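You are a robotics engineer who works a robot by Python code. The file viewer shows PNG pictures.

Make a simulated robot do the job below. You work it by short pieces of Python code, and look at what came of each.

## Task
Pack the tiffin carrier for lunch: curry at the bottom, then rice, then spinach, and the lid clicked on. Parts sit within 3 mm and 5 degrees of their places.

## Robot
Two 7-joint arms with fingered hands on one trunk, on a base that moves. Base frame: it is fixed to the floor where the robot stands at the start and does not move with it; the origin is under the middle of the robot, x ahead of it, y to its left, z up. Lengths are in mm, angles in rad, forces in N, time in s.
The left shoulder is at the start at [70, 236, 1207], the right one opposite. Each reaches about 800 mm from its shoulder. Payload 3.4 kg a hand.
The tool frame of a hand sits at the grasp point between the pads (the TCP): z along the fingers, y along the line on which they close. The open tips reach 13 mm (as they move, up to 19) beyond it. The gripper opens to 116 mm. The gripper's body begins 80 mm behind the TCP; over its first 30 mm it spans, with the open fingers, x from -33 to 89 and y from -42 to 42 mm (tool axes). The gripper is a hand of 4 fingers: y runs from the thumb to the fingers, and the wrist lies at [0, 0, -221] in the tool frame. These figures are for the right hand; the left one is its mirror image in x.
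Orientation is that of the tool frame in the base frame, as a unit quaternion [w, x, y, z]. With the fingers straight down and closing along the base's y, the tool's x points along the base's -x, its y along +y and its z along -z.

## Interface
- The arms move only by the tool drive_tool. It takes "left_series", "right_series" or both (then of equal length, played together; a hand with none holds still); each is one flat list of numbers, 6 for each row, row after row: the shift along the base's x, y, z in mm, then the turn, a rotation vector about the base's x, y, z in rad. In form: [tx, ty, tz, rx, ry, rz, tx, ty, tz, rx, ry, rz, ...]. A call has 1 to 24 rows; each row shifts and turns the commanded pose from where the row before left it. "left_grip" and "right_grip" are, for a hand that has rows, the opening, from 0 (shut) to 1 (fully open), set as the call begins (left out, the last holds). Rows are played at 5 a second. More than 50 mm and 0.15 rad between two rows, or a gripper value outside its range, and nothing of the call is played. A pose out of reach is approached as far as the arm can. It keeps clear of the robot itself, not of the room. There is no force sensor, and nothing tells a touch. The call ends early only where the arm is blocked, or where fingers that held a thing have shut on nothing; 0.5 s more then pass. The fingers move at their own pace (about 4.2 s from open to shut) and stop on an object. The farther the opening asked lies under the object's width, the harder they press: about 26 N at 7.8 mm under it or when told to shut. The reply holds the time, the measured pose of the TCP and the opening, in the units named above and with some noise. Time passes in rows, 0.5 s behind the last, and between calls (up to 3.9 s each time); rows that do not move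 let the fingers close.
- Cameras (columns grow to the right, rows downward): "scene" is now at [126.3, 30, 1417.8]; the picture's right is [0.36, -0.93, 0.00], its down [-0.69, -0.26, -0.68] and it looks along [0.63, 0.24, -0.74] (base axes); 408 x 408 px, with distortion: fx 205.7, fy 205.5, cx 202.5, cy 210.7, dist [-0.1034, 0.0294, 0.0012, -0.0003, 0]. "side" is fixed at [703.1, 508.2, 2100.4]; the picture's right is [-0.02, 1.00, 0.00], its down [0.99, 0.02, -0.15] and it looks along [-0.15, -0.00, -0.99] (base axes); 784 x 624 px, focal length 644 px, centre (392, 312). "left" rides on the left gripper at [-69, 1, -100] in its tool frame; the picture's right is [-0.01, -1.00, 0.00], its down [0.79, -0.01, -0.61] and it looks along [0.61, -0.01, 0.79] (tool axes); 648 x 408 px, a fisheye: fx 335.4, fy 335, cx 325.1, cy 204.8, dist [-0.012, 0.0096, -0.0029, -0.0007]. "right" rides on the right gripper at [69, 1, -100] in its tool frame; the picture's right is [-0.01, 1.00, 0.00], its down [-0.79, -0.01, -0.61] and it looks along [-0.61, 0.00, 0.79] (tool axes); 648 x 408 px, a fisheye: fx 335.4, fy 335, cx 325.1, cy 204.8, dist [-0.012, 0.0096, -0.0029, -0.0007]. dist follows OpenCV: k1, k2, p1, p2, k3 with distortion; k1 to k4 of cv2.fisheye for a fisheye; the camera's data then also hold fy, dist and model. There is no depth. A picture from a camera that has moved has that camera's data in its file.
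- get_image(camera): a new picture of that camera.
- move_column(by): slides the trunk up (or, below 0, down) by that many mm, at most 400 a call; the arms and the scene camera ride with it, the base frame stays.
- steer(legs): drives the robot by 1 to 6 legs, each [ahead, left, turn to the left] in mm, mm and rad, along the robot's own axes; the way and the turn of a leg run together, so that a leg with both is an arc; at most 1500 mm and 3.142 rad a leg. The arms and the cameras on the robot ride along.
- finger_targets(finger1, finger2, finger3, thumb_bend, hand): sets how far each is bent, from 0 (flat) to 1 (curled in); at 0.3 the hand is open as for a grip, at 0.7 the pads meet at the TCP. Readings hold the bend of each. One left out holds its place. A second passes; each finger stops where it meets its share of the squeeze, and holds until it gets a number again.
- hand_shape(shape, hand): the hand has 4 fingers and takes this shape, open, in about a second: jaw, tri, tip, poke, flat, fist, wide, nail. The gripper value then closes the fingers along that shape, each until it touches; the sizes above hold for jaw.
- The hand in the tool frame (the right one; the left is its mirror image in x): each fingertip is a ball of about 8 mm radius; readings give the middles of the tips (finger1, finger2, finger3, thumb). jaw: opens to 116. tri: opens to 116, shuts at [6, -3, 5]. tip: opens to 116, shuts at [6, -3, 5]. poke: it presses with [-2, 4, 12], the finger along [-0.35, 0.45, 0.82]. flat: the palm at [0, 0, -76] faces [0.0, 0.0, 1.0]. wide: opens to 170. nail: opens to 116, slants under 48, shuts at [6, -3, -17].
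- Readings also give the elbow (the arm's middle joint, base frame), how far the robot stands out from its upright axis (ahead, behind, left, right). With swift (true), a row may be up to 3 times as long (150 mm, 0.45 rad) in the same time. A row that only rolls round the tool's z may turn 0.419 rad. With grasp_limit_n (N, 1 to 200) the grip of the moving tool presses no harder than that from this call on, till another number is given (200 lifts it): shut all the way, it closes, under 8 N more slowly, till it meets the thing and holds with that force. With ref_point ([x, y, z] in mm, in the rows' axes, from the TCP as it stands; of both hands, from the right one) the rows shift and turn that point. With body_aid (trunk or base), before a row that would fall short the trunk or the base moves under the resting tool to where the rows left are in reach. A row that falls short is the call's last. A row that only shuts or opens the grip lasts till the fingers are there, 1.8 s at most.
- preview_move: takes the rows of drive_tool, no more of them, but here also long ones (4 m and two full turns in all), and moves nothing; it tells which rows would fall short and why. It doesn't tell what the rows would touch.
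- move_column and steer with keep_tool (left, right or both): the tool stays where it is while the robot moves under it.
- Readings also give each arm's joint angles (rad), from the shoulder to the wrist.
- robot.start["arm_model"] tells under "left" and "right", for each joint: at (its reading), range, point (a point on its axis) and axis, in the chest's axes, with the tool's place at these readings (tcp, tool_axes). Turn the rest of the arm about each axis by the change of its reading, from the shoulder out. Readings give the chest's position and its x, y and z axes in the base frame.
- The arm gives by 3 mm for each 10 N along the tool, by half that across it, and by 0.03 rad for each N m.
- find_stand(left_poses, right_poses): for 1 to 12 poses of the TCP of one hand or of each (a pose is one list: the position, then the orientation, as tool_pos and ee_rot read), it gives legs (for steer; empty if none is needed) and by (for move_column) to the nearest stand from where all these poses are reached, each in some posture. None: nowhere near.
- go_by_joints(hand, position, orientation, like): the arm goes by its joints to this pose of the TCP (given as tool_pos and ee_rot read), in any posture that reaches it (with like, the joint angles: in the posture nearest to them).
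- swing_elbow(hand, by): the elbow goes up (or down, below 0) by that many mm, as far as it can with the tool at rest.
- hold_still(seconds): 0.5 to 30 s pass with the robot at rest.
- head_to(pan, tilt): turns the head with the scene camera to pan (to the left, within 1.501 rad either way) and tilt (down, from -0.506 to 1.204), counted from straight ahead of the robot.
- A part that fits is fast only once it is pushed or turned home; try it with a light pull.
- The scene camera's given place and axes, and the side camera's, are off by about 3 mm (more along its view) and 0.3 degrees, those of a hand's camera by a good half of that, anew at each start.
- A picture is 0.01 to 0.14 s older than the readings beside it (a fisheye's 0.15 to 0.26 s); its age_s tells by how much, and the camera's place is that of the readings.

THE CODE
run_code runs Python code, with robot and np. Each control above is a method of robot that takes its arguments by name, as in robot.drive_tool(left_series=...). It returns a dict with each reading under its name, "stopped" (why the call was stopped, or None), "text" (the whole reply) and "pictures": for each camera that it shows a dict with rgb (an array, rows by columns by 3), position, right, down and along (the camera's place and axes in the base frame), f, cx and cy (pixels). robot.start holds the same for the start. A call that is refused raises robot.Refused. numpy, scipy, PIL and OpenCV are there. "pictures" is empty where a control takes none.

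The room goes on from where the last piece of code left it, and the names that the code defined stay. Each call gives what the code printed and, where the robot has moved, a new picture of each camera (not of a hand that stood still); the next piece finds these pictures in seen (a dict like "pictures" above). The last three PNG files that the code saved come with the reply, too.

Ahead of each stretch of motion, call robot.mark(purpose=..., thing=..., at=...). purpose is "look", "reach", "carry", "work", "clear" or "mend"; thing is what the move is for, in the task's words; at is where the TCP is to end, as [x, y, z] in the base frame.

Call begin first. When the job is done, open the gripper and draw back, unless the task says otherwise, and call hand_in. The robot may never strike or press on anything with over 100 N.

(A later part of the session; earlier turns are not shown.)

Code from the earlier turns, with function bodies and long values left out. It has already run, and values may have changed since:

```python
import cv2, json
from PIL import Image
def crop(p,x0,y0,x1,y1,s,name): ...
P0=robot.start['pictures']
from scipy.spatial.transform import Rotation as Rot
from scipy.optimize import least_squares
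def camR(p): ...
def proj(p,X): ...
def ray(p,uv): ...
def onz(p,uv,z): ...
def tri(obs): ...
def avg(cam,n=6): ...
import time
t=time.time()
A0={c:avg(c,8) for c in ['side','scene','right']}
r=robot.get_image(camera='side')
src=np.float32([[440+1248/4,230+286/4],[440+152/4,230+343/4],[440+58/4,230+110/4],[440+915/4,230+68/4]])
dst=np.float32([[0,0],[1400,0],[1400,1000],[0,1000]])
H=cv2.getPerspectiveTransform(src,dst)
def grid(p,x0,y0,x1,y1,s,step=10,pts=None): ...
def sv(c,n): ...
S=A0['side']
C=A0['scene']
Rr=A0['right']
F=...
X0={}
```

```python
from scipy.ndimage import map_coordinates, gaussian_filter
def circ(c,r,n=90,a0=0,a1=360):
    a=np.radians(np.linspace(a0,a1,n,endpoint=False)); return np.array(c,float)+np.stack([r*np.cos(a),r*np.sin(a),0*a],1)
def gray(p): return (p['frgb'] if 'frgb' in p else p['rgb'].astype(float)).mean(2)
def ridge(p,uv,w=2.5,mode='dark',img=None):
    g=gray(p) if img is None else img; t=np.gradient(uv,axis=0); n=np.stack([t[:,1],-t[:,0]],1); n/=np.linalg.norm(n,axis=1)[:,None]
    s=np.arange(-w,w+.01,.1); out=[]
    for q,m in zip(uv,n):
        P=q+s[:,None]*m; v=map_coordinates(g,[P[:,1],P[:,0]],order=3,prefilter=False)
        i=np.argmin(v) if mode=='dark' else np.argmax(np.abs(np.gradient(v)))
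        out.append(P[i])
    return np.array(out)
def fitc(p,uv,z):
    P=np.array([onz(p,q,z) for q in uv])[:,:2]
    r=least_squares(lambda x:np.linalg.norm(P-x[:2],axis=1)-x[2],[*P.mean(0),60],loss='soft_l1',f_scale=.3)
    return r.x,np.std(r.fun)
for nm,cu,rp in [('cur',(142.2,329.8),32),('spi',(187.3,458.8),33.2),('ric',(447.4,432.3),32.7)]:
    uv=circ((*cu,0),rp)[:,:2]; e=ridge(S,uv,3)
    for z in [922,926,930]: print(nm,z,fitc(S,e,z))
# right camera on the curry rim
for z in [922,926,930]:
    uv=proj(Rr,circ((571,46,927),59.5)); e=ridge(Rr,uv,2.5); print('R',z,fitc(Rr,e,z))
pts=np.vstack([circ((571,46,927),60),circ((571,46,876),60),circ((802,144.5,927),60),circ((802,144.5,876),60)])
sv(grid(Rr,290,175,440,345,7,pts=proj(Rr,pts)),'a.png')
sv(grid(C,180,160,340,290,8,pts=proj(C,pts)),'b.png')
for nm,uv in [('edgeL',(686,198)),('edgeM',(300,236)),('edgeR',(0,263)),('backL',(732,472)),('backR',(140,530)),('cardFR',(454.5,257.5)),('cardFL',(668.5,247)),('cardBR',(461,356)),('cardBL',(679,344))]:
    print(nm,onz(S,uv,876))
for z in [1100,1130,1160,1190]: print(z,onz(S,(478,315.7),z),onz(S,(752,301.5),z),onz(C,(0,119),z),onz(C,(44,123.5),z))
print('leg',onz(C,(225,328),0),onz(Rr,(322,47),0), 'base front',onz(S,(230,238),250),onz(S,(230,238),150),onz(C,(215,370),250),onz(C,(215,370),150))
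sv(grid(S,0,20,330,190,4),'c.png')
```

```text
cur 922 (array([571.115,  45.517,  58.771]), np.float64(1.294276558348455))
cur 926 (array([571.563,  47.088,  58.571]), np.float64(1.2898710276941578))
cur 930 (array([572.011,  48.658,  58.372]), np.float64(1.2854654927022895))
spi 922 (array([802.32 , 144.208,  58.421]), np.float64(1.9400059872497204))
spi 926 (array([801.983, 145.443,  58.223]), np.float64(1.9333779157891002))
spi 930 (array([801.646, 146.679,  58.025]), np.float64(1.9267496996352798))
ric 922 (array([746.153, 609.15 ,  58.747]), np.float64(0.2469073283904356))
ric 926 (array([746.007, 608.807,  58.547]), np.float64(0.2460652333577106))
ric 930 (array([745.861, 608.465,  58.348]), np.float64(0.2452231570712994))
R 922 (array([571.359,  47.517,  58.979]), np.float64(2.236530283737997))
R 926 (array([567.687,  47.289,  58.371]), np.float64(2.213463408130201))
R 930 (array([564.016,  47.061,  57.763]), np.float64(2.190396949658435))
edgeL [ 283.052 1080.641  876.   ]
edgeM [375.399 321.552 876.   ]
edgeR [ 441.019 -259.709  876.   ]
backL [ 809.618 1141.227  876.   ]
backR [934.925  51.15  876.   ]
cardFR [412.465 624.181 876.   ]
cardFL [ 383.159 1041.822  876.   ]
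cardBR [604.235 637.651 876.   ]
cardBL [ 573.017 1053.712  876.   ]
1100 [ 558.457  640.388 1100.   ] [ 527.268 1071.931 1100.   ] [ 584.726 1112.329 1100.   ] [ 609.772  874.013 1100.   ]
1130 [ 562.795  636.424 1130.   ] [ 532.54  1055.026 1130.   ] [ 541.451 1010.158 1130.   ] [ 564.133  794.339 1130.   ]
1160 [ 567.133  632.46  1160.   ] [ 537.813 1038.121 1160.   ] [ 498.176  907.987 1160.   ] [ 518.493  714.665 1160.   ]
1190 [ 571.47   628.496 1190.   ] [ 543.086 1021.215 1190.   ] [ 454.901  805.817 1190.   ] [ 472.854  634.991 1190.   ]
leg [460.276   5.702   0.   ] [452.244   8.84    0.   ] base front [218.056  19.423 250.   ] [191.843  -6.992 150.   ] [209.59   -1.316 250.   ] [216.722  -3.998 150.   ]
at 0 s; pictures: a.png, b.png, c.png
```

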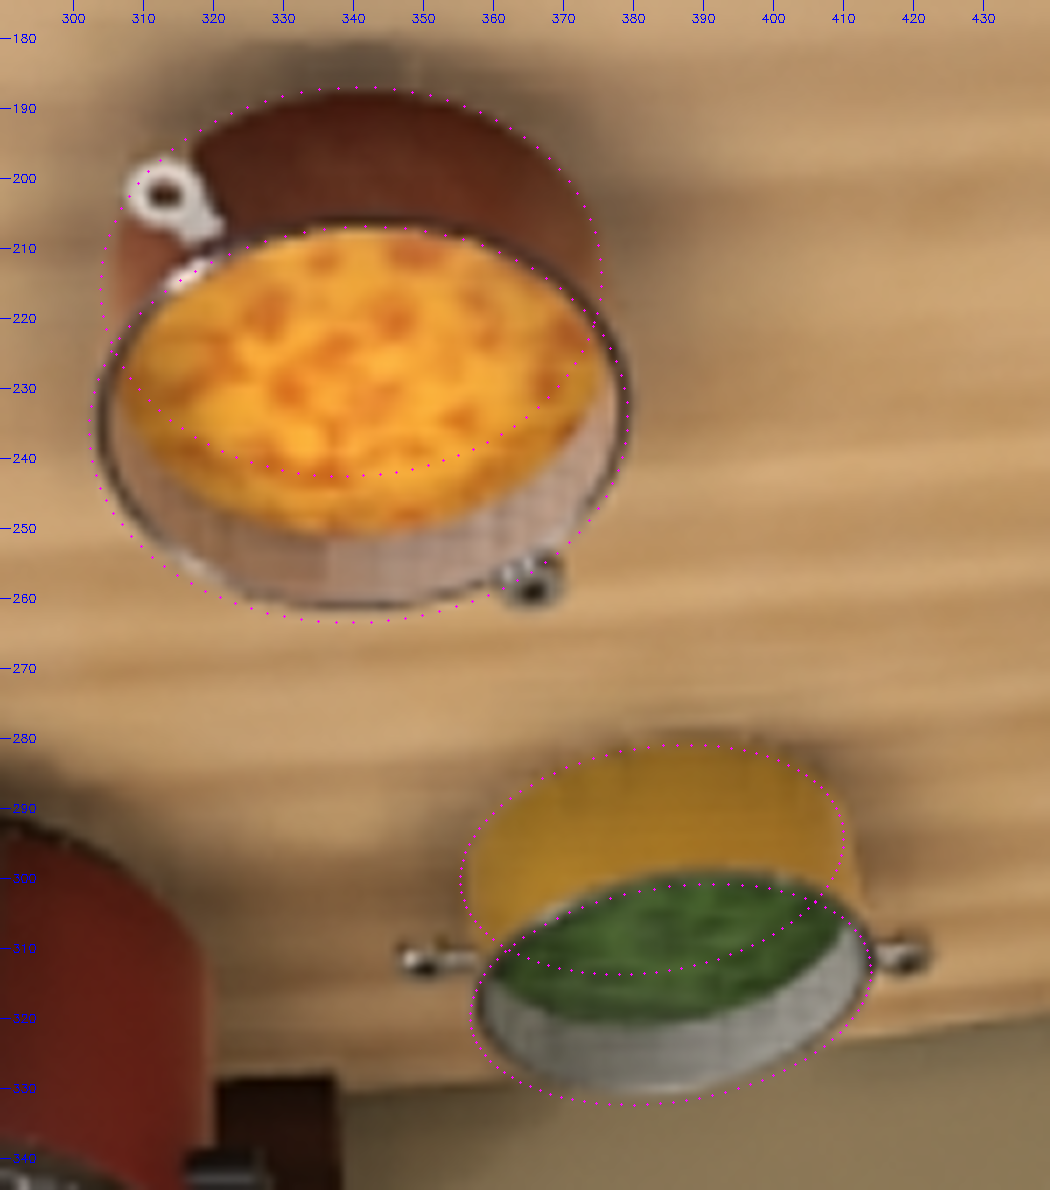

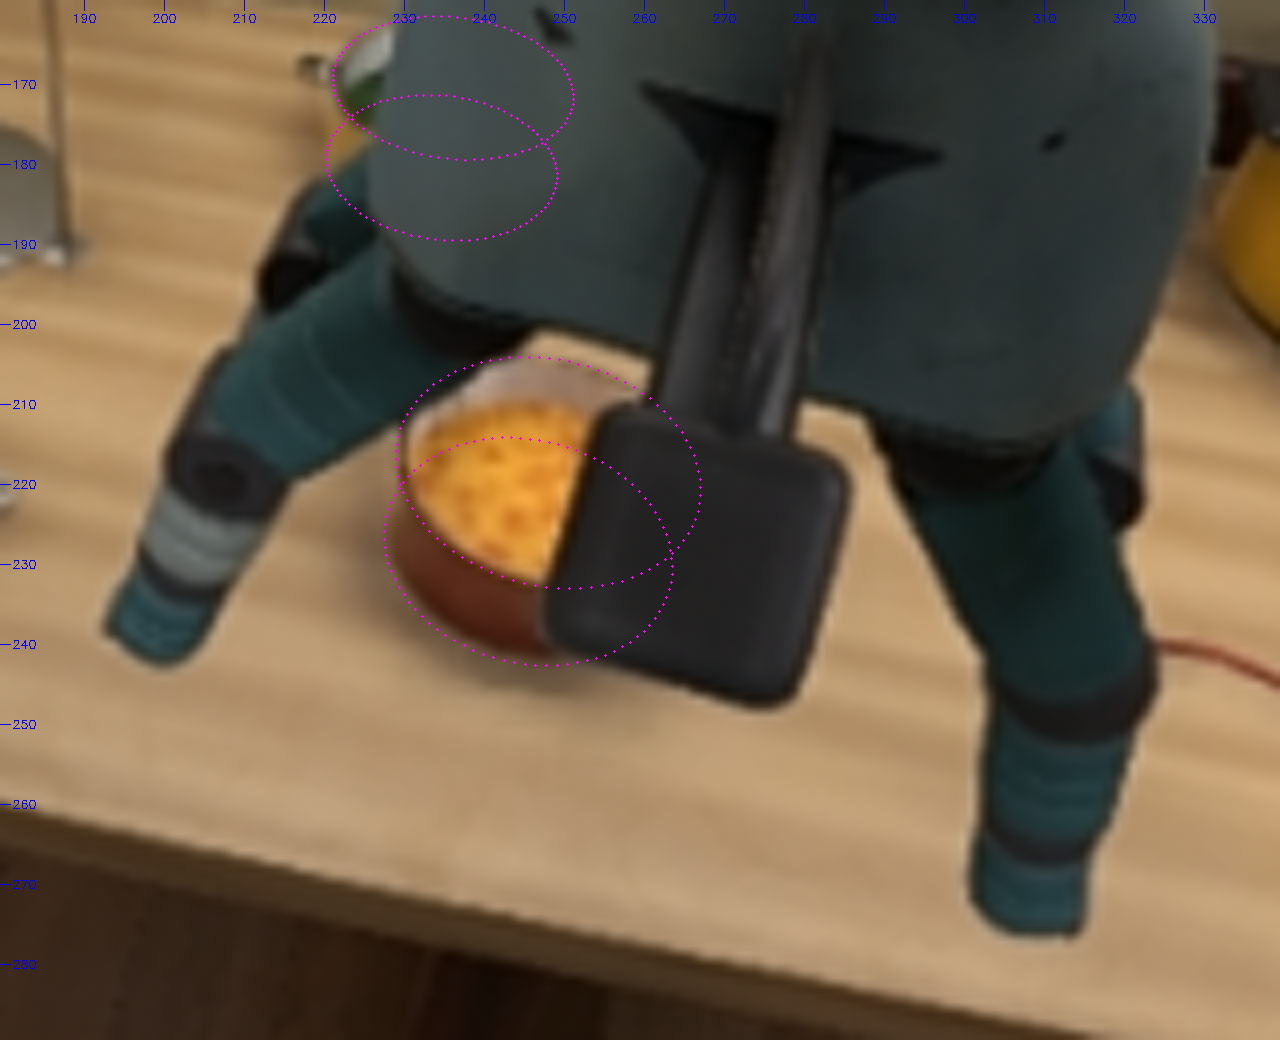

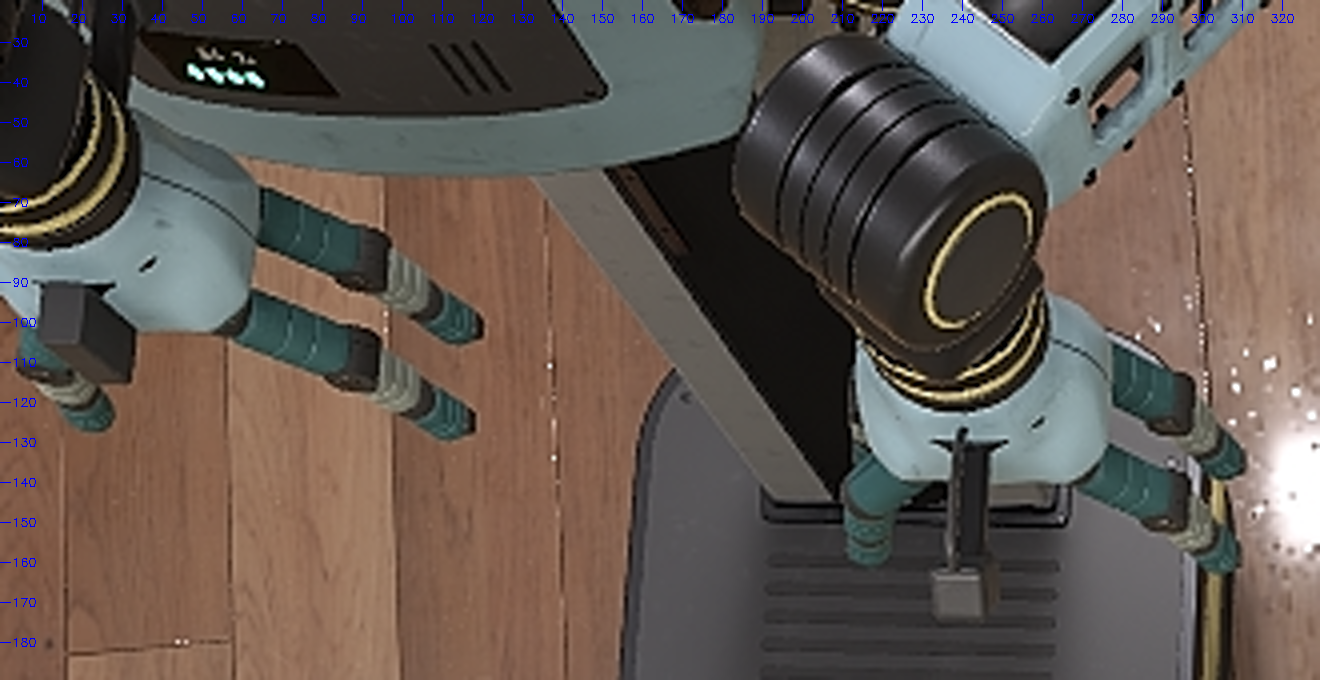

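```python
def Rdown(camdir,hand):
    a=np.radians(camdir if hand=='right' else camdir+180)
    x=np.array([np.cos(a),np.sin(a),0]); z=np.array([0,0,-1.]); return Rot.from_matrix(np.stack([x,np.cross(z,x),z],1))
def q_of(R): q=R.as_quat(); return [q[3],q[0],q[1],q[2]]
def R_of(q): return Rot.from_quat([q[1],q[2],q[3],q[0]])
def show(r,keys=('tool_pos','ee_rot','width','bend','fingertips','joint angles','elbow'),hands=('left','right')):
    print('stopped',r['stopped'],'clock',r.get('clock'),'base',r.get('robot x, y, heading'),'chest',r.get('chest position'))
    for h in hands:
        for k in keys:
            if h+'_'+k in r: print(' ',h,k,r[h+'_'+k])
robot.mark(purpose='reach',thing='curry tin',at=[571,46,908])
r=robot.move_column(by=120); print(r['stopped'])
th=0.07; v=Rot.from_euler('z',-th/2).apply([212,338,0])
r=robot.steer(legs=[[float(v[0]),float(v[1]),th]]); print(r['text']); last=r
```

```text
None
clock: 4.9
left_tool_pos: [500.5, 667.4, 1300.2]
left_ee_rot: [0.0, -0.04, 0.999, 0.0]
left_width: 115.8
left_shape: jaw
left_bend: [0.3, 0.3, 0.3, 0.3]
left_fingertips: [[-19.3, 66.0, 4.4], [19.5, 65.8, 5.4], [19.3, -66.6, 4.9], [-19.1, -66.4, 5.5]]
left_joint angles: [0.232, 2.098, 0.281, 2.182, -0.845, 1.662, -0.911]
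left_elbow: [236.7, 815.2, 1473.5]
right_tool_pos: [490.9, 383.7, 1330.1]
right_ee_rot: [0.001, -0.041, 0.999, 0.001]
right_width: 116.1
right_shape: jaw
right_bend: [0.3, 0.3, 0.3, 0.3]
right_fingertips: [[18.9, 66.4, 4.9], [-19.1, 66.1, 4.9], [-18.9, -65.6, 5.0], [18.5, -66.0, 4.9]]
right_joint angles: [2.562, 0.258, -1.735, 1.812, -0.614, 1.496, 3.0]
right_elbow: [455.3, 80.2, 1553.5]
trunk travel left (down, up): [-833.0, 107.0]
robot x, y, heading: [207.1, 341.4, 0.082]
stands out: [411.0, 263.0, 545.0, 334.0]
chest position: [211.9, 341.0, 1326.3]
chest axes: [[0.9968, 0.0798, -0.0004], [-0.0798, 0.9968, 0.0012], [0.0005, -0.0011, 1.0]]
head pan, tilt: [0.367, 0.826]
at 5 s; pictures: scene, right, left, side
```

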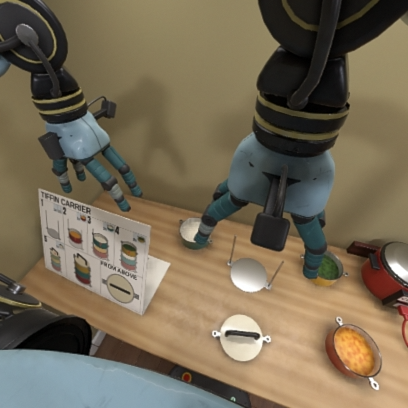

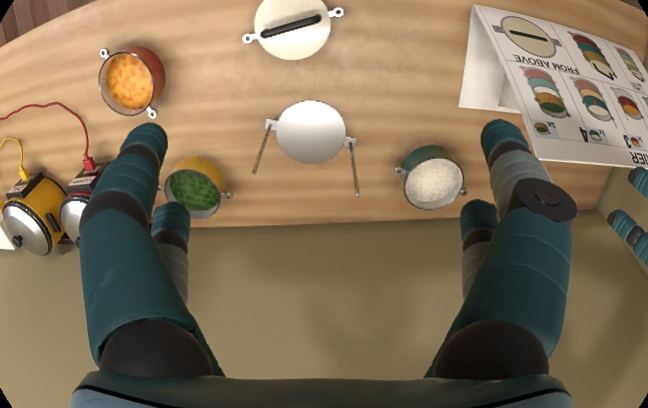

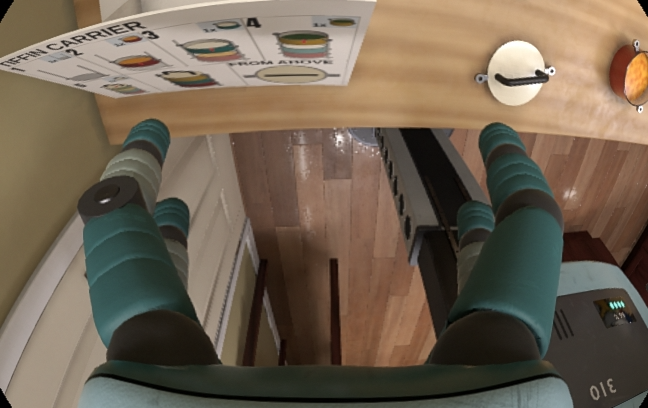

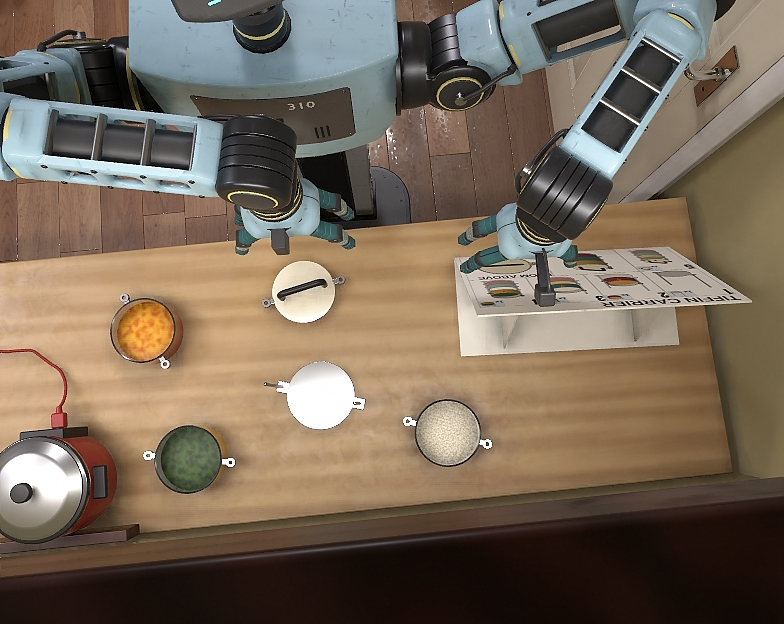

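```python
A1={c:avg(c,5) for c in ['side','scene','right','left']}
X0['ricB']=onz(S,(486.9,443.6),914.5); X0['ricA']=onz(S,(407.1,420.7),914.5)
print(X0['ricA'],X0['ricB'])
pts=np.array(list(X0.values()))
sv(grid(A1['right'],230,0,380,210,6,pts=proj(A1['right'],pts)),'a.png')
sv(grid(A1['right'],85,35,245,230,6,pts=proj(A1['right'],pts)),'b.png')
sv(grid(A1['scene'],170,205,400,400,6,pts=proj(A1['scene'],pts)),'c.png')
def rows_from(P,Rs):
    out=[]
    for i in range(1,len(P)):
        out+=list(np.array(P[i])-np.array(P[i-1]))+list((Rs[i]*Rs[i-1].inv()).as_rotvec())
    return [float(x) for x in out]
from scipy.special import comb
def path(ctrl,R0,R1,n,rot_span=(0,1),ease=(True,True)):
    ctrl=np.array(ctrl,float); k=len(ctrl)-1; t=np.linspace(0,1,400)
    B=sum(comb(k,i)*(t**i*(1-t)**(k-i))[:,None]*ctrl[i] for i in range(k+1))
    s=np.r_[0,np.cumsum(np.linalg.norm(np.diff(B,axis=0),axis=1))]; s=s/max(s[-1],1e-9) if s[-1]>1e-9 else t
    w=np.ones(n); m=min(3,n//2)
    for i in range(m):
        if ease[0]: w[i]=min(w[i],(i+1)/(m+1))
        if ease[1]: w[-1-i]=min(w[-1-i],(i+1)/(m+1))
    u=np.r_[0,np.cumsum(w)]/w.sum()
    P=np.stack([np.interp(u,s,B[:,j]) for j in range(3)],1)
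    rv=(R1*R0.inv()).as_rotvec(); f=np.clip((u-rot_span[0])/(rot_span[1]-rot_span[0]),0,1)
    return P,[Rot.from_rotvec(rv*x)*R0 for x in f]
def pose(r,h): return np.array(r[h+'_tool_pos'],float),R_of(r[h+'_ee_rot'])
p0,R0=pose(last,'right')
P=[p0,[571,46,990],[571,46,905],[571,46,1080],[683,373,1080],[683,373,910],[683,373,1100],[802,144,1000],[802,144,905]]
Rs=[R0]+[Rdown(a,'right') for a in [175,175,175,219,219,219,226,226]]
print(robot.preview_move(right_series=rows_from(P,Rs))['text'])
p0,R0=pose(last,'left')
P=[p0,[746,609,1200],[746,609,905],[746,609,1080],[683,373,1080],[683,373,950],[683,373,1100],[485,333,1100],[485,333,915],[485,333,1100],[683,373,1100],[683,373,1050]]
Rs=[R0]+[Rdown(a,'left') for a in [-65,-65,-65,-61,-61,-61,-71,-71,-71,-101,-101]]
print(robot.preview_move(left_series=rows_from(P,Rs))['text'])
```

```text
[726.989 536.133 914.5  ] [764.951 681.076 914.5  ]
every row is in reach
right fingertips at the last pose, as now bent (base frame): [[742.0, 179.0, 900.0], [768.0, 206.0, 900.0], [863.0, 114.0, 900.0], [837.0, 87.0, 900.0]]
left hand would fall short: row 2, 3, 4, 5, 6, 7, 8, 9, 10, 11 (row 2: joint 1, 2 at its end (1 is at the shoulder); short by 197.0 mm and 0.0 rad; another posture of the arm reaches the last pose; with body_aid the robot looks for a place from which the rows are in reach)
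left fingertips at the last pose, as now bent (base frame): [[745.0, 343.0, 1043.0], [752.0, 381.0, 1043.0], [623.0, 406.0, 1043.0], [616.0, 369.0, 1043.0]]
at 5 s; pictures: scene, side, a.png, b.png, c.png
```

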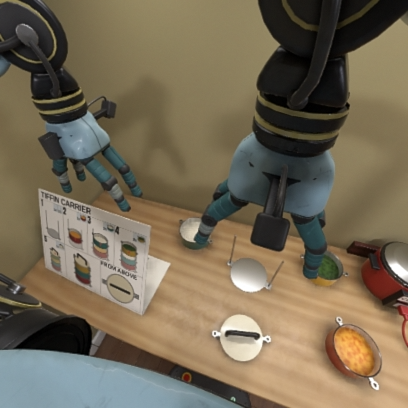

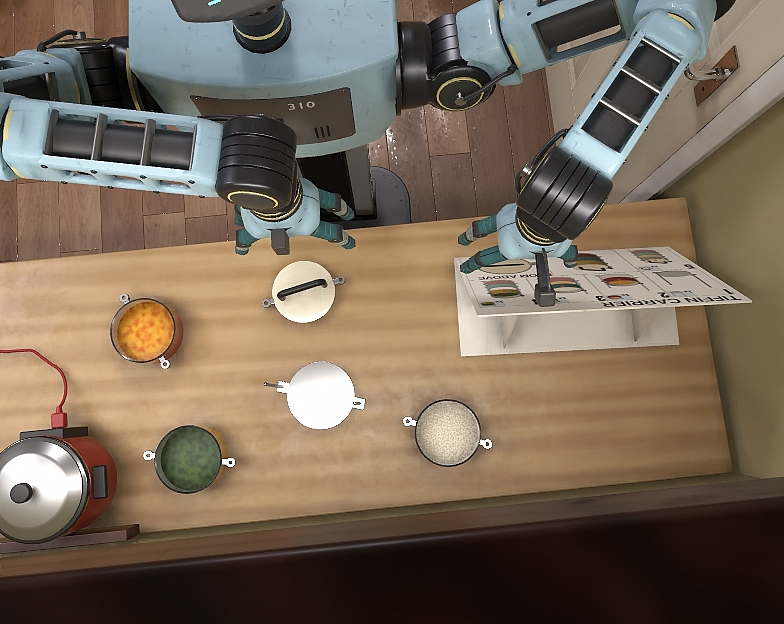

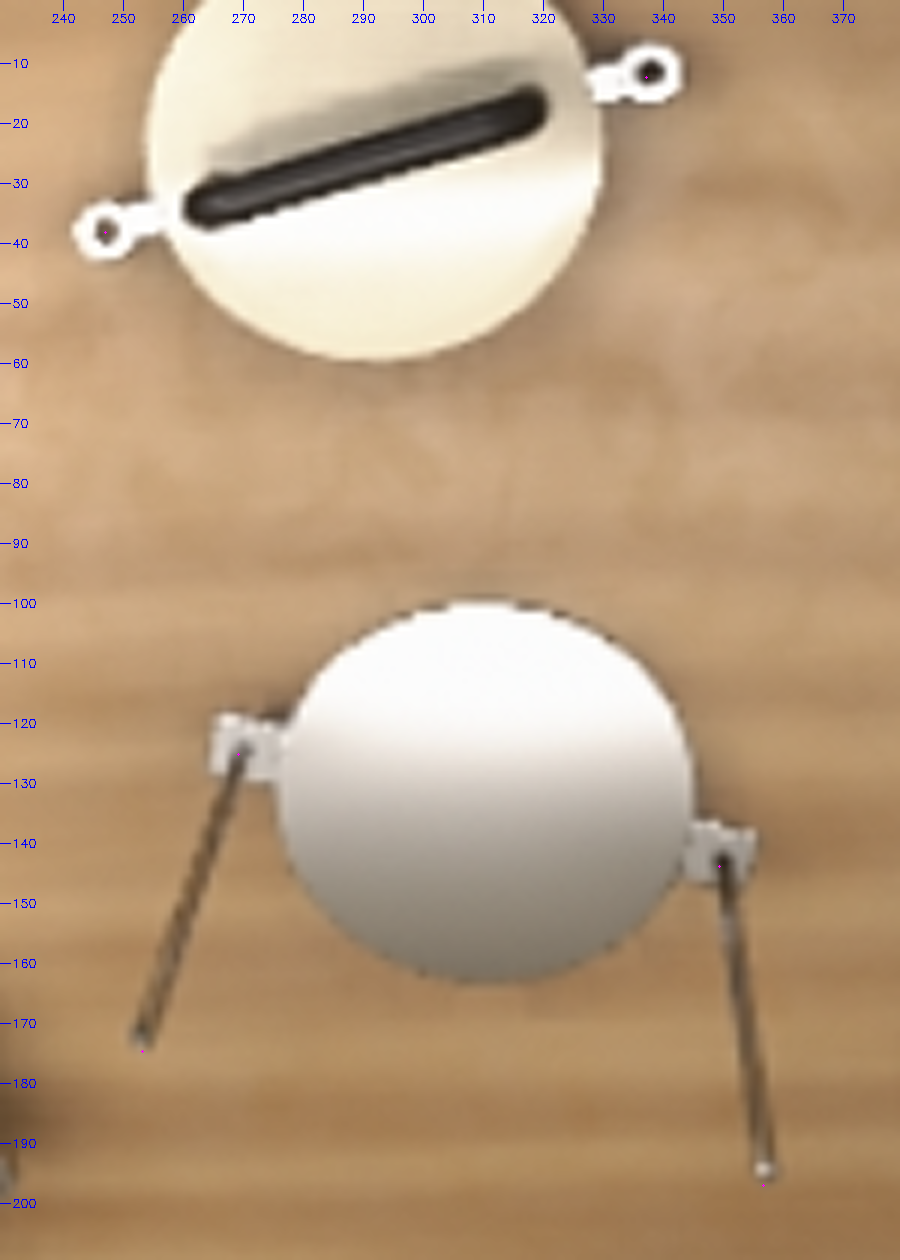

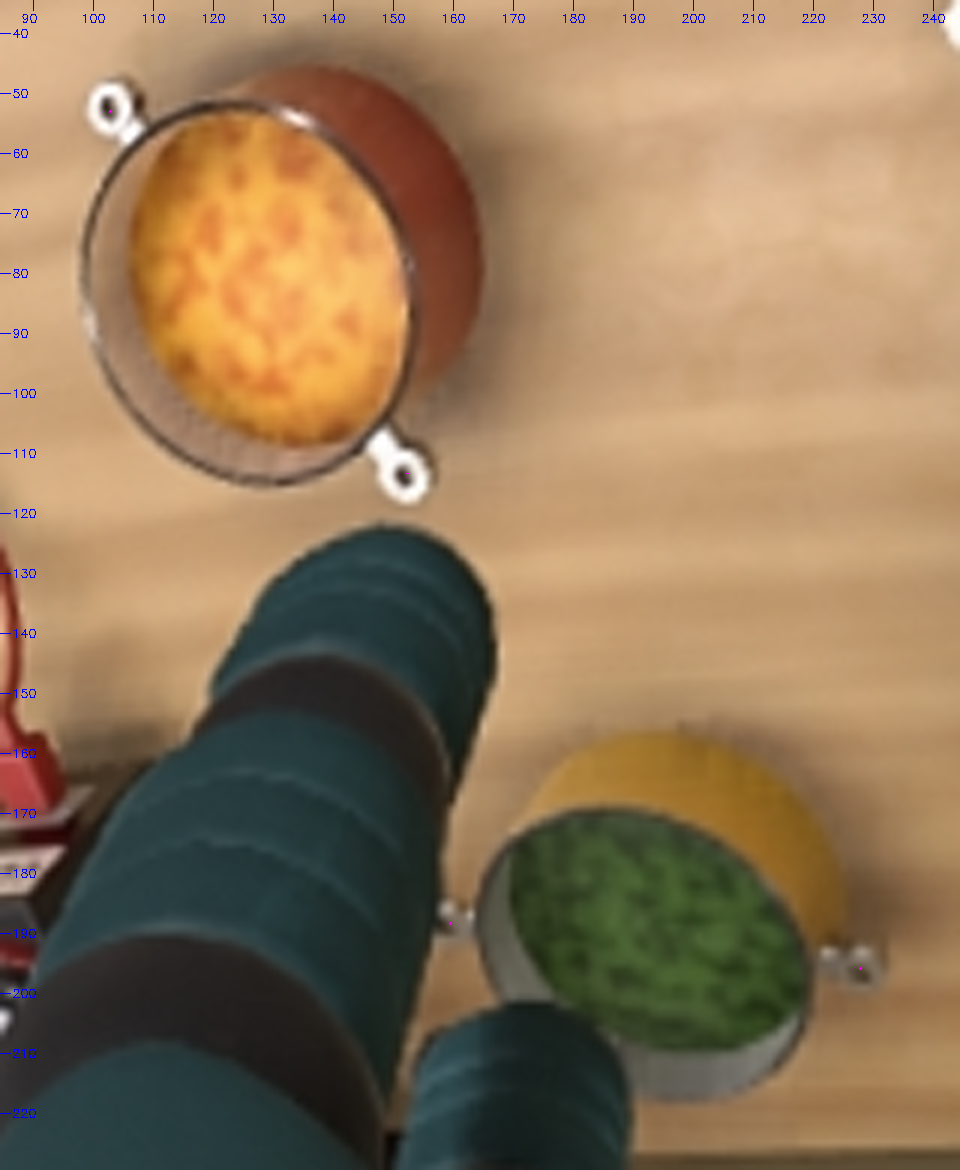

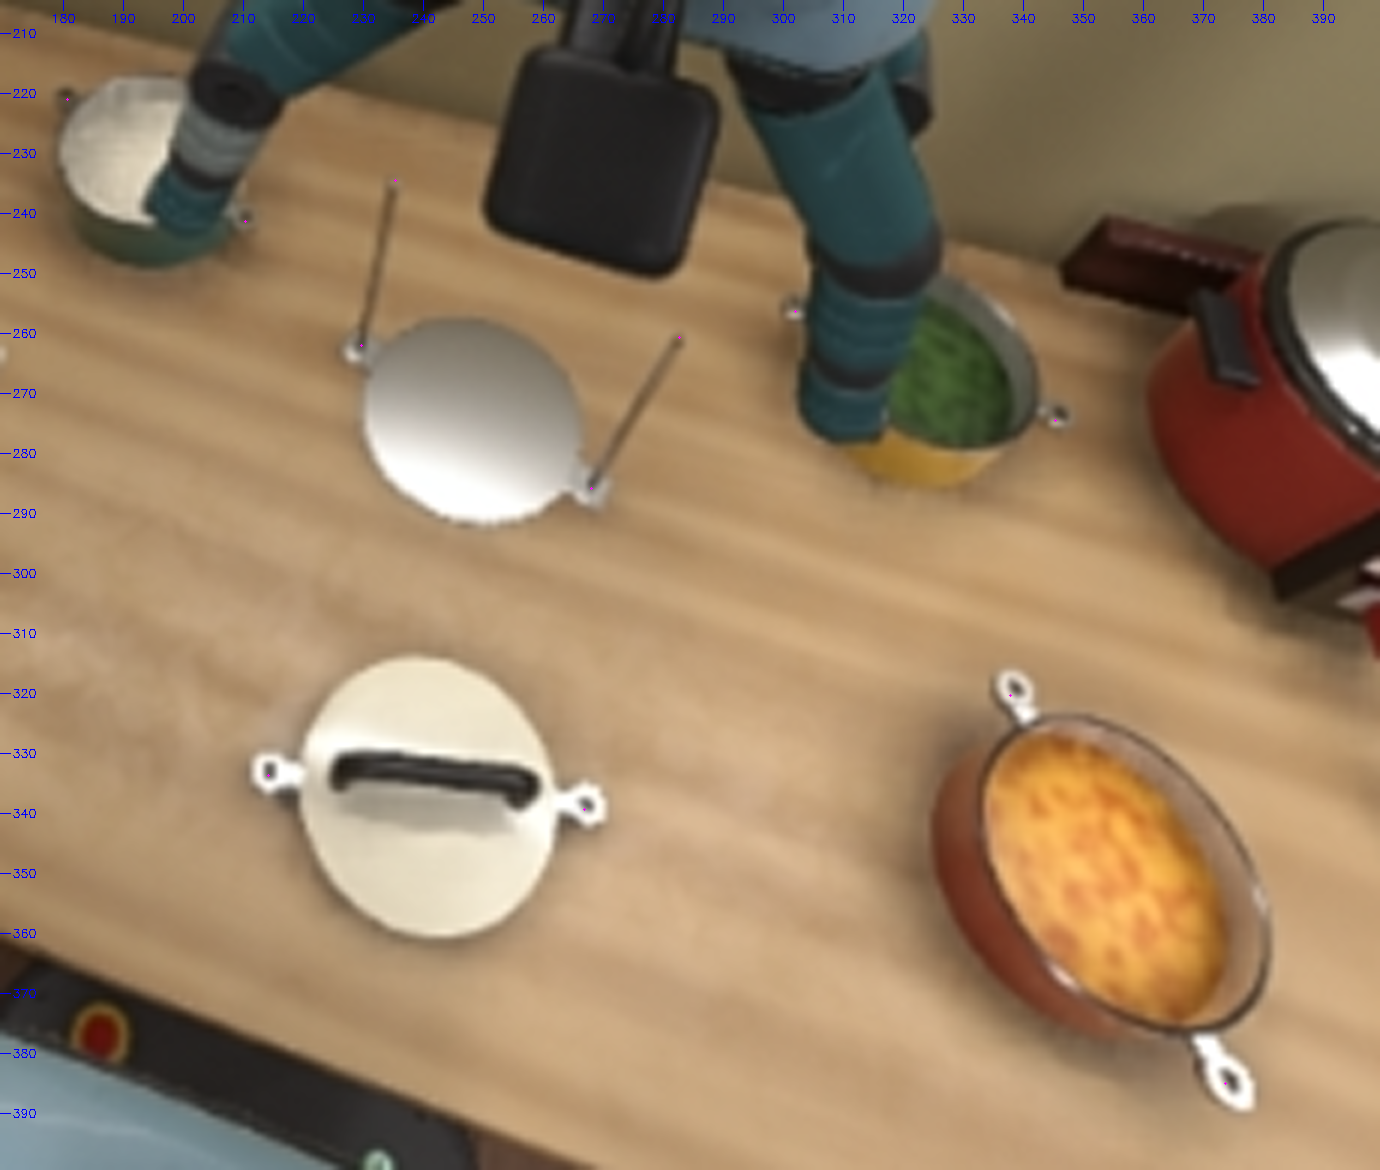

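```python
def drive(h,P,Rs,grip=None,**kw):
    global last
    a={h+'_series':rows_from(P,Rs)}
    if grip is not None: a[h+'_grip']=grip
    r=robot.drive_tool(**a,**kw); last=r
    cmd[h]=(np.array(P[-1],float),Rs[-1])
    p,R=pose(r,h); print(h,'stopped',r['stopped'],'t',r['clock'],'cmd',cmd[h][0],'meas',p,'roterr',np.degrees((R*Rs[-1].inv()).as_rotvec()),'w',r[h+'_width'])
    return r
cmd={h:pose(last,h) for h in ['left','right']}
robot.mark(purpose='reach',thing='curry tin',at=[571,46,910])
r=robot.hand_shape(shape='wide',hand='right'); show(r,hands=['right'])
p0,R0=cmd['right']
P,Rs=path([p0,[560,90,1250],[571,46,1120],[571,46,965]],R0,Rdown(175,'right'),16,(0,.8))
r=drive('right',P,Rs,grip=0.88); show(r,hands=['right'])
```

```text
stopped None clock 5.8 base [207.1, 341.5, 0.082] chest [213.4, 344.7, 1327.1]
  right tool_pos [492.1, 388.7, 1329.6]
  right ee_rot [-0.001, -0.04, 0.999, -0.002]
  right width 165.8
  right bend [0.0, 0.0, 0.0, 0.06]
  right fingertips [[18.3, 91.9, -11.7], [-19.2, 92.0, -11.7], [-18.8, -91.7, -12.2], [19.1, -92.6, -12.3]]
  right joint angles [2.56, 0.253, -1.735, 1.806, -0.614, 1.496, 3.0]
  right elbow [456.2, 83.3, 1549.4]
right stopped None t 10.2 cmd [571.  46. 965.] meas [573.2  47.8 964.3] roterr [ 0.015  0.343 -0.158] w 149.7
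stopped None clock 10.2 base [207.1, 341.5, 0.082] chest [213.0, 341.7, 1326.9]
  right tool_pos [573.2, 47.8, 964.3]
  right ee_rot [-0.003, 0.045, 0.999, 0.0]
  right width 149.7
  right bend [0.12, 0.12, 0.12, 0.31]
  right fingertips [[19.6, 82.7, -6.0], [-19.2, 83.1, -6.3], [-18.8, -82.5, -5.9], [19.1, -83.0, -5.8]]
  right joint angles [1.609, 1.454, -2.114, 2.208, -1.881, 1.169, 2.553]
  right elbow [376.9, -149.6, 1314.3]
at 10 s; pictures: scene, right, side
```

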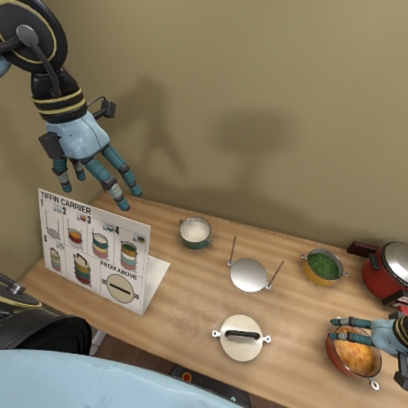

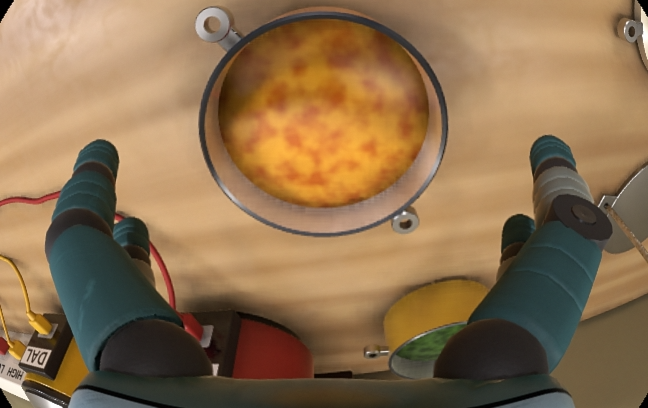

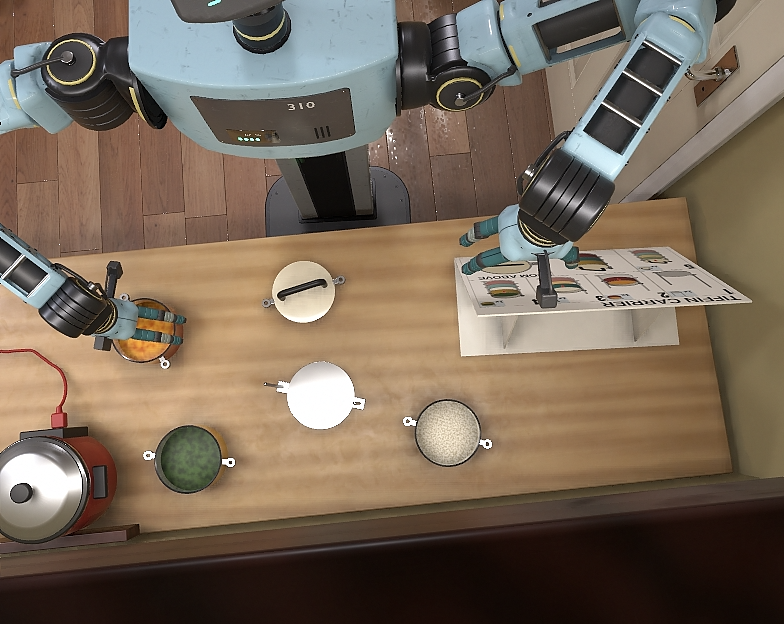

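```python
A2={c:avg(c,5) for c in ['side','scene','right']}
Hc=A2['right']; print({k:Hc[k] for k in ['position','right','down','along']})
print(last['pictures'].keys(), robot.get_image(camera='right').keys())
# camera in the tool frame
def cam_in_tool(r,p,h):
    t,R=pose(r,h); return R.inv().apply(p['position']-t), camR(p)@R.as_matrix()
for r_,p_ in [(robot.start,P0['right']),(last,Hc)]:
    print(cam_in_tool(r_,p_,'right'))
print(cam_in_tool(robot.start,P0['left'],'left'))
pts=np.vstack([np.array(list(X0.values())),circ((571.1,46,923),59.5,180)])
sv(grid(Hc,180,0,460,250,5,pts=proj(Hc,pts)),'a.png')
sv(np.hstack([grid(Hc,185,0,255,70,10),grid(Hc,370,180,440,250,10)]),'b.png')
sv(np.hstack([grid(A2['side'],30,250,200,380,5),grid(A2['scene'],308,278,408,408,5)]),'c.png')
```

```text
{'position': array([ 504.4,   55.2, 1066.2]), 'right': array([0.097, 0.995, 0.001]), 'down': array([ 0.794, -0.078,  0.603]), 'along': array([ 0.6  , -0.058, -0.798])}
dict_keys([]) dict_keys(['stopped', 'text', 'taken', 'pictures'])
(array([ 69.3  ,   2.1  , -99.766]), array([[-0.009,  1.   , -0.   ],
       [-0.794, -0.007, -0.608],
       [-0.608, -0.005,  0.794]]))
(array([  69.796,    1.157, -101.484]), array([[-0.007,  1.   , -0.001],
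       [-0.794, -0.006, -0.607],
       [-0.607, -0.003,  0.794]]))
(array([ -67.6  ,    1.798, -100.904]), array([[-0.008, -1.   ,  0.001],
       [ 0.794, -0.007, -0.608],
       [ 0.608, -0.004,  0.794]]))
at 10 s; pictures: a.png, b.png, c.png
```

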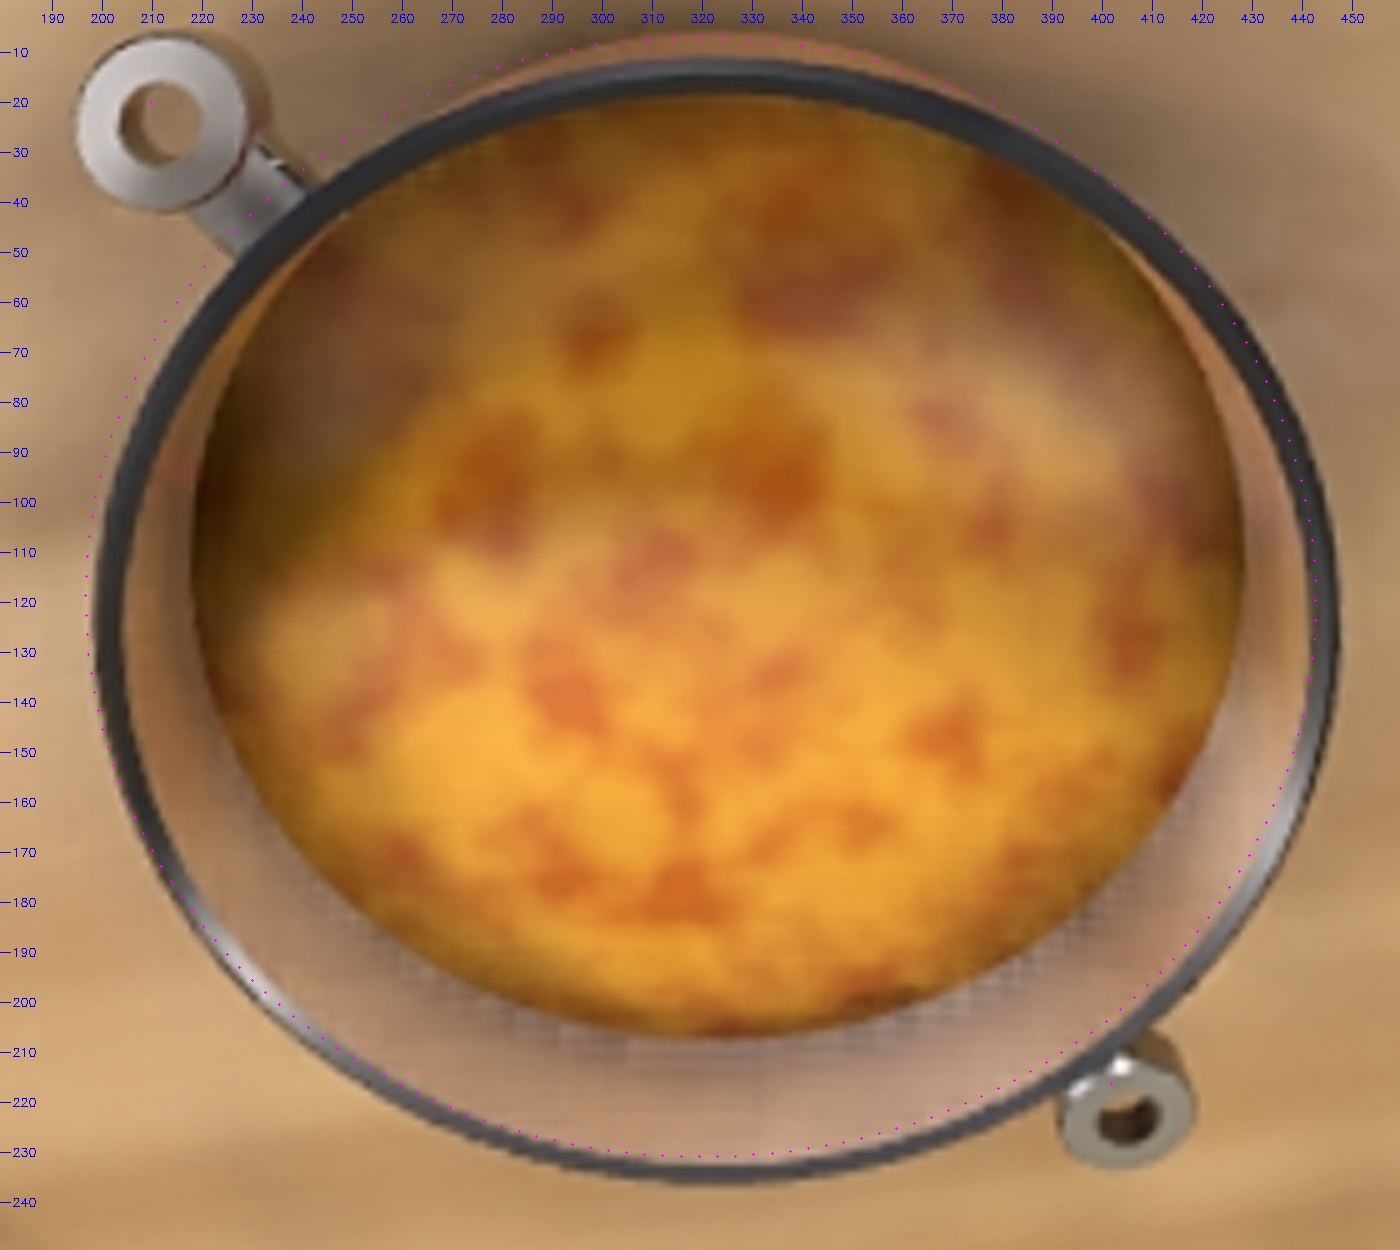

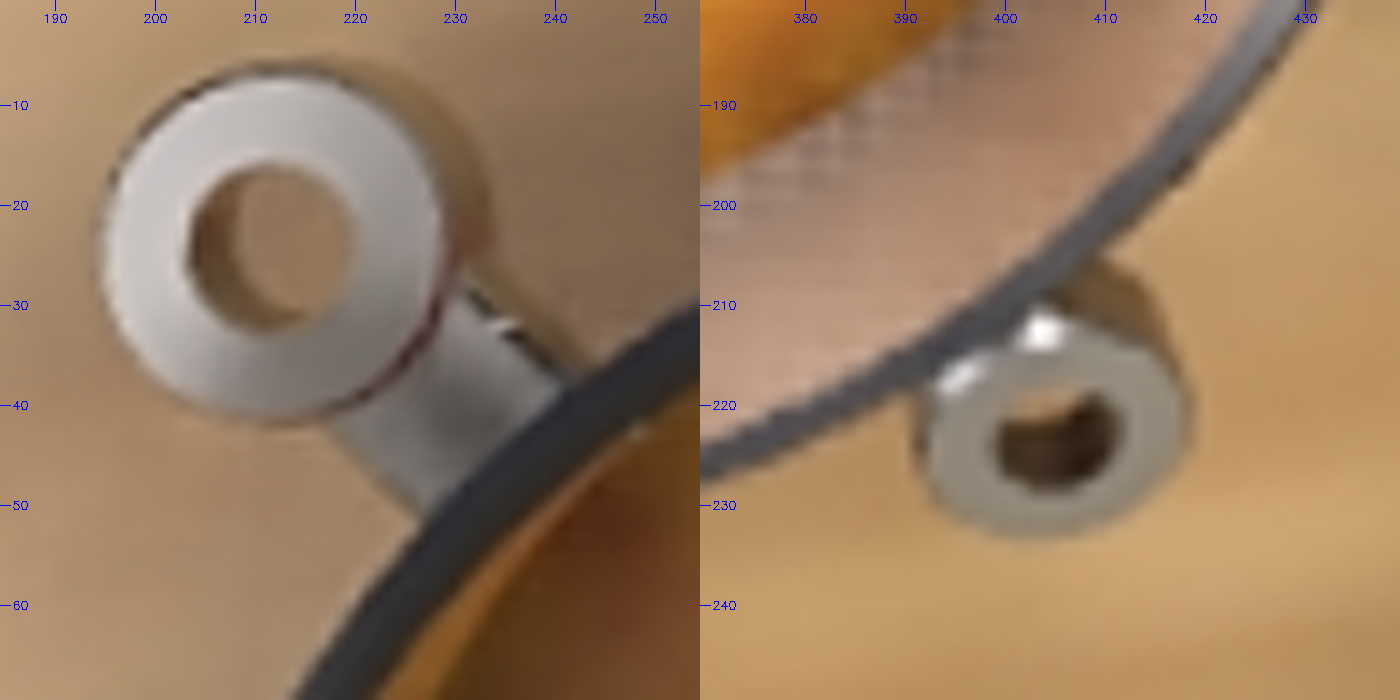

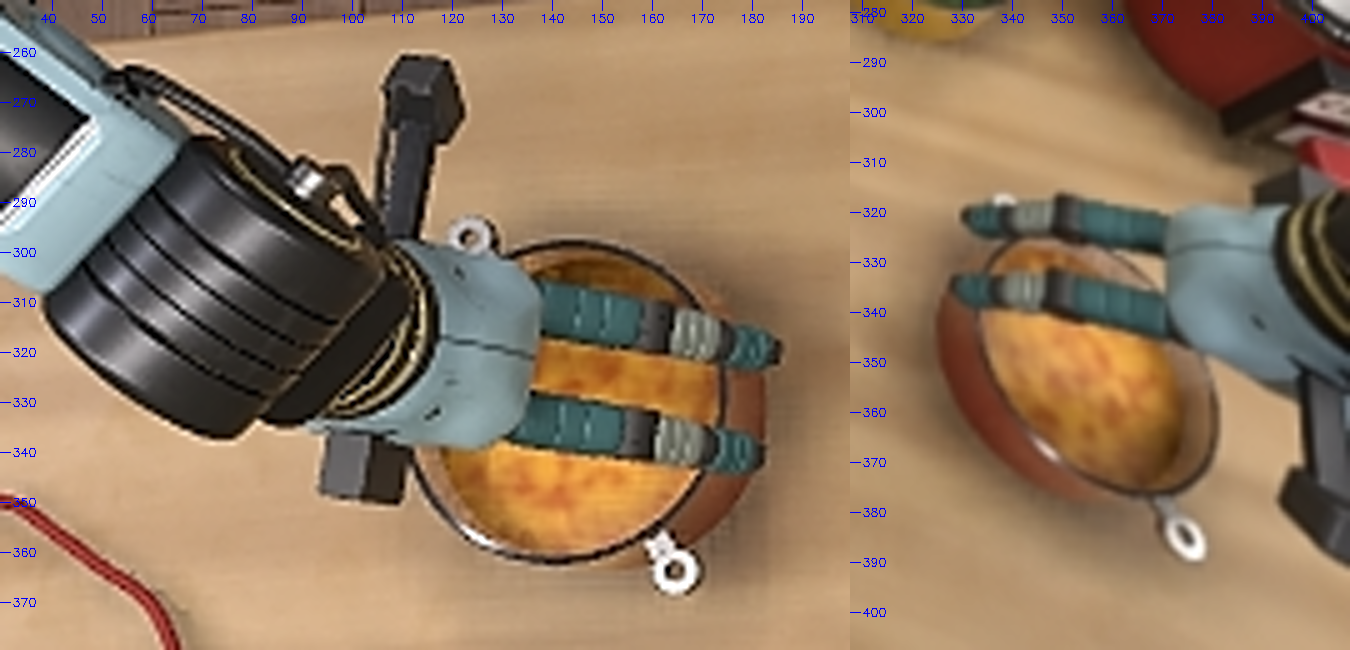

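```python
def fim(p): return p['frgb'] if 'frgb' in p else p['rgb'].astype(float)
def edges(p,uv,w=2.5,sign=0,closed=True):
    im=fim(p)
    t=(np.roll(uv,-1,0)-np.roll(uv,1,0)) if closed else np.gradient(uv,axis=0)
    n=np.stack([t[:,1],-t[:,0]],1); n/=np.linalg.norm(n,axis=1)[:,None]
    if closed and np.mean(((uv-uv.mean(0))*n).sum(1))<0: n=-n
    s=np.arange(-w,w+.01,.1); Q=uv[:,None,:]+s[None,:,None]*n[:,None,:]
    v=np.stack([map_coordinates(im[:,:,c],[Q[...,1],Q[...,0]],order=3,prefilter=False,mode='nearest') for c in range(3)],-1)
    g=np.gradient(v,axis=1)*10
    m=np.linalg.norm(g,axis=2) if sign==0 else sign*g[...,0]
    i=m.argmax(1); k=np.arange(len(uv)); H_,W_=im.shape[:2]; E=Q[k,i]
    ok=(i>1)&(i<len(s)-2)&(m[k,i]>5)&(E[:,0]>1)&(E[:,1]>1)&(E[:,0]<W_-2)&(E[:,1]<H_-2)
    return E[ok]
def fitcirc(p,c,r,w=2.5,sign=0,it=3,fixr=False,n=120):
    c=np.array(c,float)
    for i in range(it):
        E=edges(p,proj(p,circ(c,r,n)),w if i==0 else min(w,1.6),sign)
        Q=np.array([onz(p,q,c[2]) for q in E])[:,:2]
        f=least_squares(lambda x:np.linalg.norm(Q-x[:2],axis=1)-(r if fixr else x[2]),[c[0],c[1],r],loss='cauchy',f_scale=.15)
        c[:2]=f.x[:2]; r=r if fixr else f.x[2]
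    return c,r,np.median(np.abs(f.fun)),E
for z in [920,922,924,926]:
    c=onz(Hc,(323.5,138),z)
    print('rim',fitcirc(Hc,c,59.5*(1066.2-z)/141.5,4,1,4)[:3])
for z in [913,915,917,919]:
    a=fitcirc(Hc,onz(Hc,(211.7,24.3),z),4.2); a2=fitcirc(Hc,onz(Hc,(211.7,24.3),z),8.4); b=fitcirc(Hc,onz(Hc,(405.2,223),z),4.2); b2=fitcirc(Hc,onz(Hc,(405.2,223),z),8.4)
    d=b[0]-a[0]
    print(a[:3],a2[:3],b[:3],b2[:3],'\n  ',np.linalg.norm(d),np.degrees(np.arctan2(d[1],d[0])),(a[0]+b[0])/2)
```

```text
rim (array([575.772,  47.226, 920.   ]), np.float64(62.17918473840519), np.float64(0.08219925380339532))
rim (array([574.794,  47.336, 922.   ]), np.float64(61.327692456672196), np.float64(0.07911481682265276))
rim (array([573.818,  47.444, 924.   ]), np.float64(60.47706093211881), np.float64(0.07789074347402192))
rim (array([572.842,  47.554, 926.   ]), np.float64(59.625790613380815), np.float64(0.07659477801355052))
(array([512.517,   2.846, 913.   ]), np.float64(4.076399570331821), np.float64(0.04727940497128813)) (array([512.568,   2.9  , 913.   ]), np.float64(8.163698529356022), np.float64(0.09048430472064695)) (array([638.766,  91.557, 913.   ]), np.float64(3.9086616842647257), np.float64(0.08414955310141603)) (array([638.003,  91.331, 913.   ]), np.float64(8.962136637790545), np.float64(0.10458210035427129)) 
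   154.29947779454048 35.09424425602184 [575.641  47.202 913.   ]
(array([512.409,   3.529, 915.   ]), np.float64(4.023475560029718), np.float64(0.04554713102585506)) (array([512.462,   3.582, 915.   ]), np.float64(8.056659741394691), np.float64(0.058330988385945304)) (array([637.011,  91.084, 915.   ]), np.float64(3.8587912274442253), np.float64(0.0847385095984523)) (array([636.263,  90.863, 915.   ]), np.float64(8.842369450839504), np.float64(0.09907341561982186)) 
   152.28765467761397 35.0949481124739 [574.71   47.307 915.   ]
(array([512.305,   4.218, 917.   ]), np.float64(3.968401129603119), np.float64(0.04648480772252883)) (array([512.357,   4.264, 917.   ]), np.float64(7.949864061006695), np.float64(0.05439402701363072)) (array([635.246,  90.61 , 917.   ]), np.float64(3.8154191548615115), np.float64(0.08283675416307545)) (array([634.518,  90.389, 917.   ]), np.float64(8.725237437044491), np.float64(0.09821980518300766)) 
   150.25948968790252 35.09620716728789 [573.775  47.414 917.   ]
(array([512.199,   4.9  , 919.   ]), np.float64(3.9167364833508675), np.float64(0.045536410772645475)) (array([512.249,   4.947, 919.   ]), np.float64(7.845132553995561), np.float64(0.05267312349919884)) (array([633.504,  90.134, 919.   ]), np.float64(3.756882688257538), np.float64(0.08051853005420617)) (array([632.773,  89.914, 919.   ]), np.float64(8.6117921693357), np.float64(0.09585158624296852)) 
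   148.25515466426597 35.09347031128414 [572.851  47.517 919.   ]
at 10 s; pictures: none, as the robot has not moved
```

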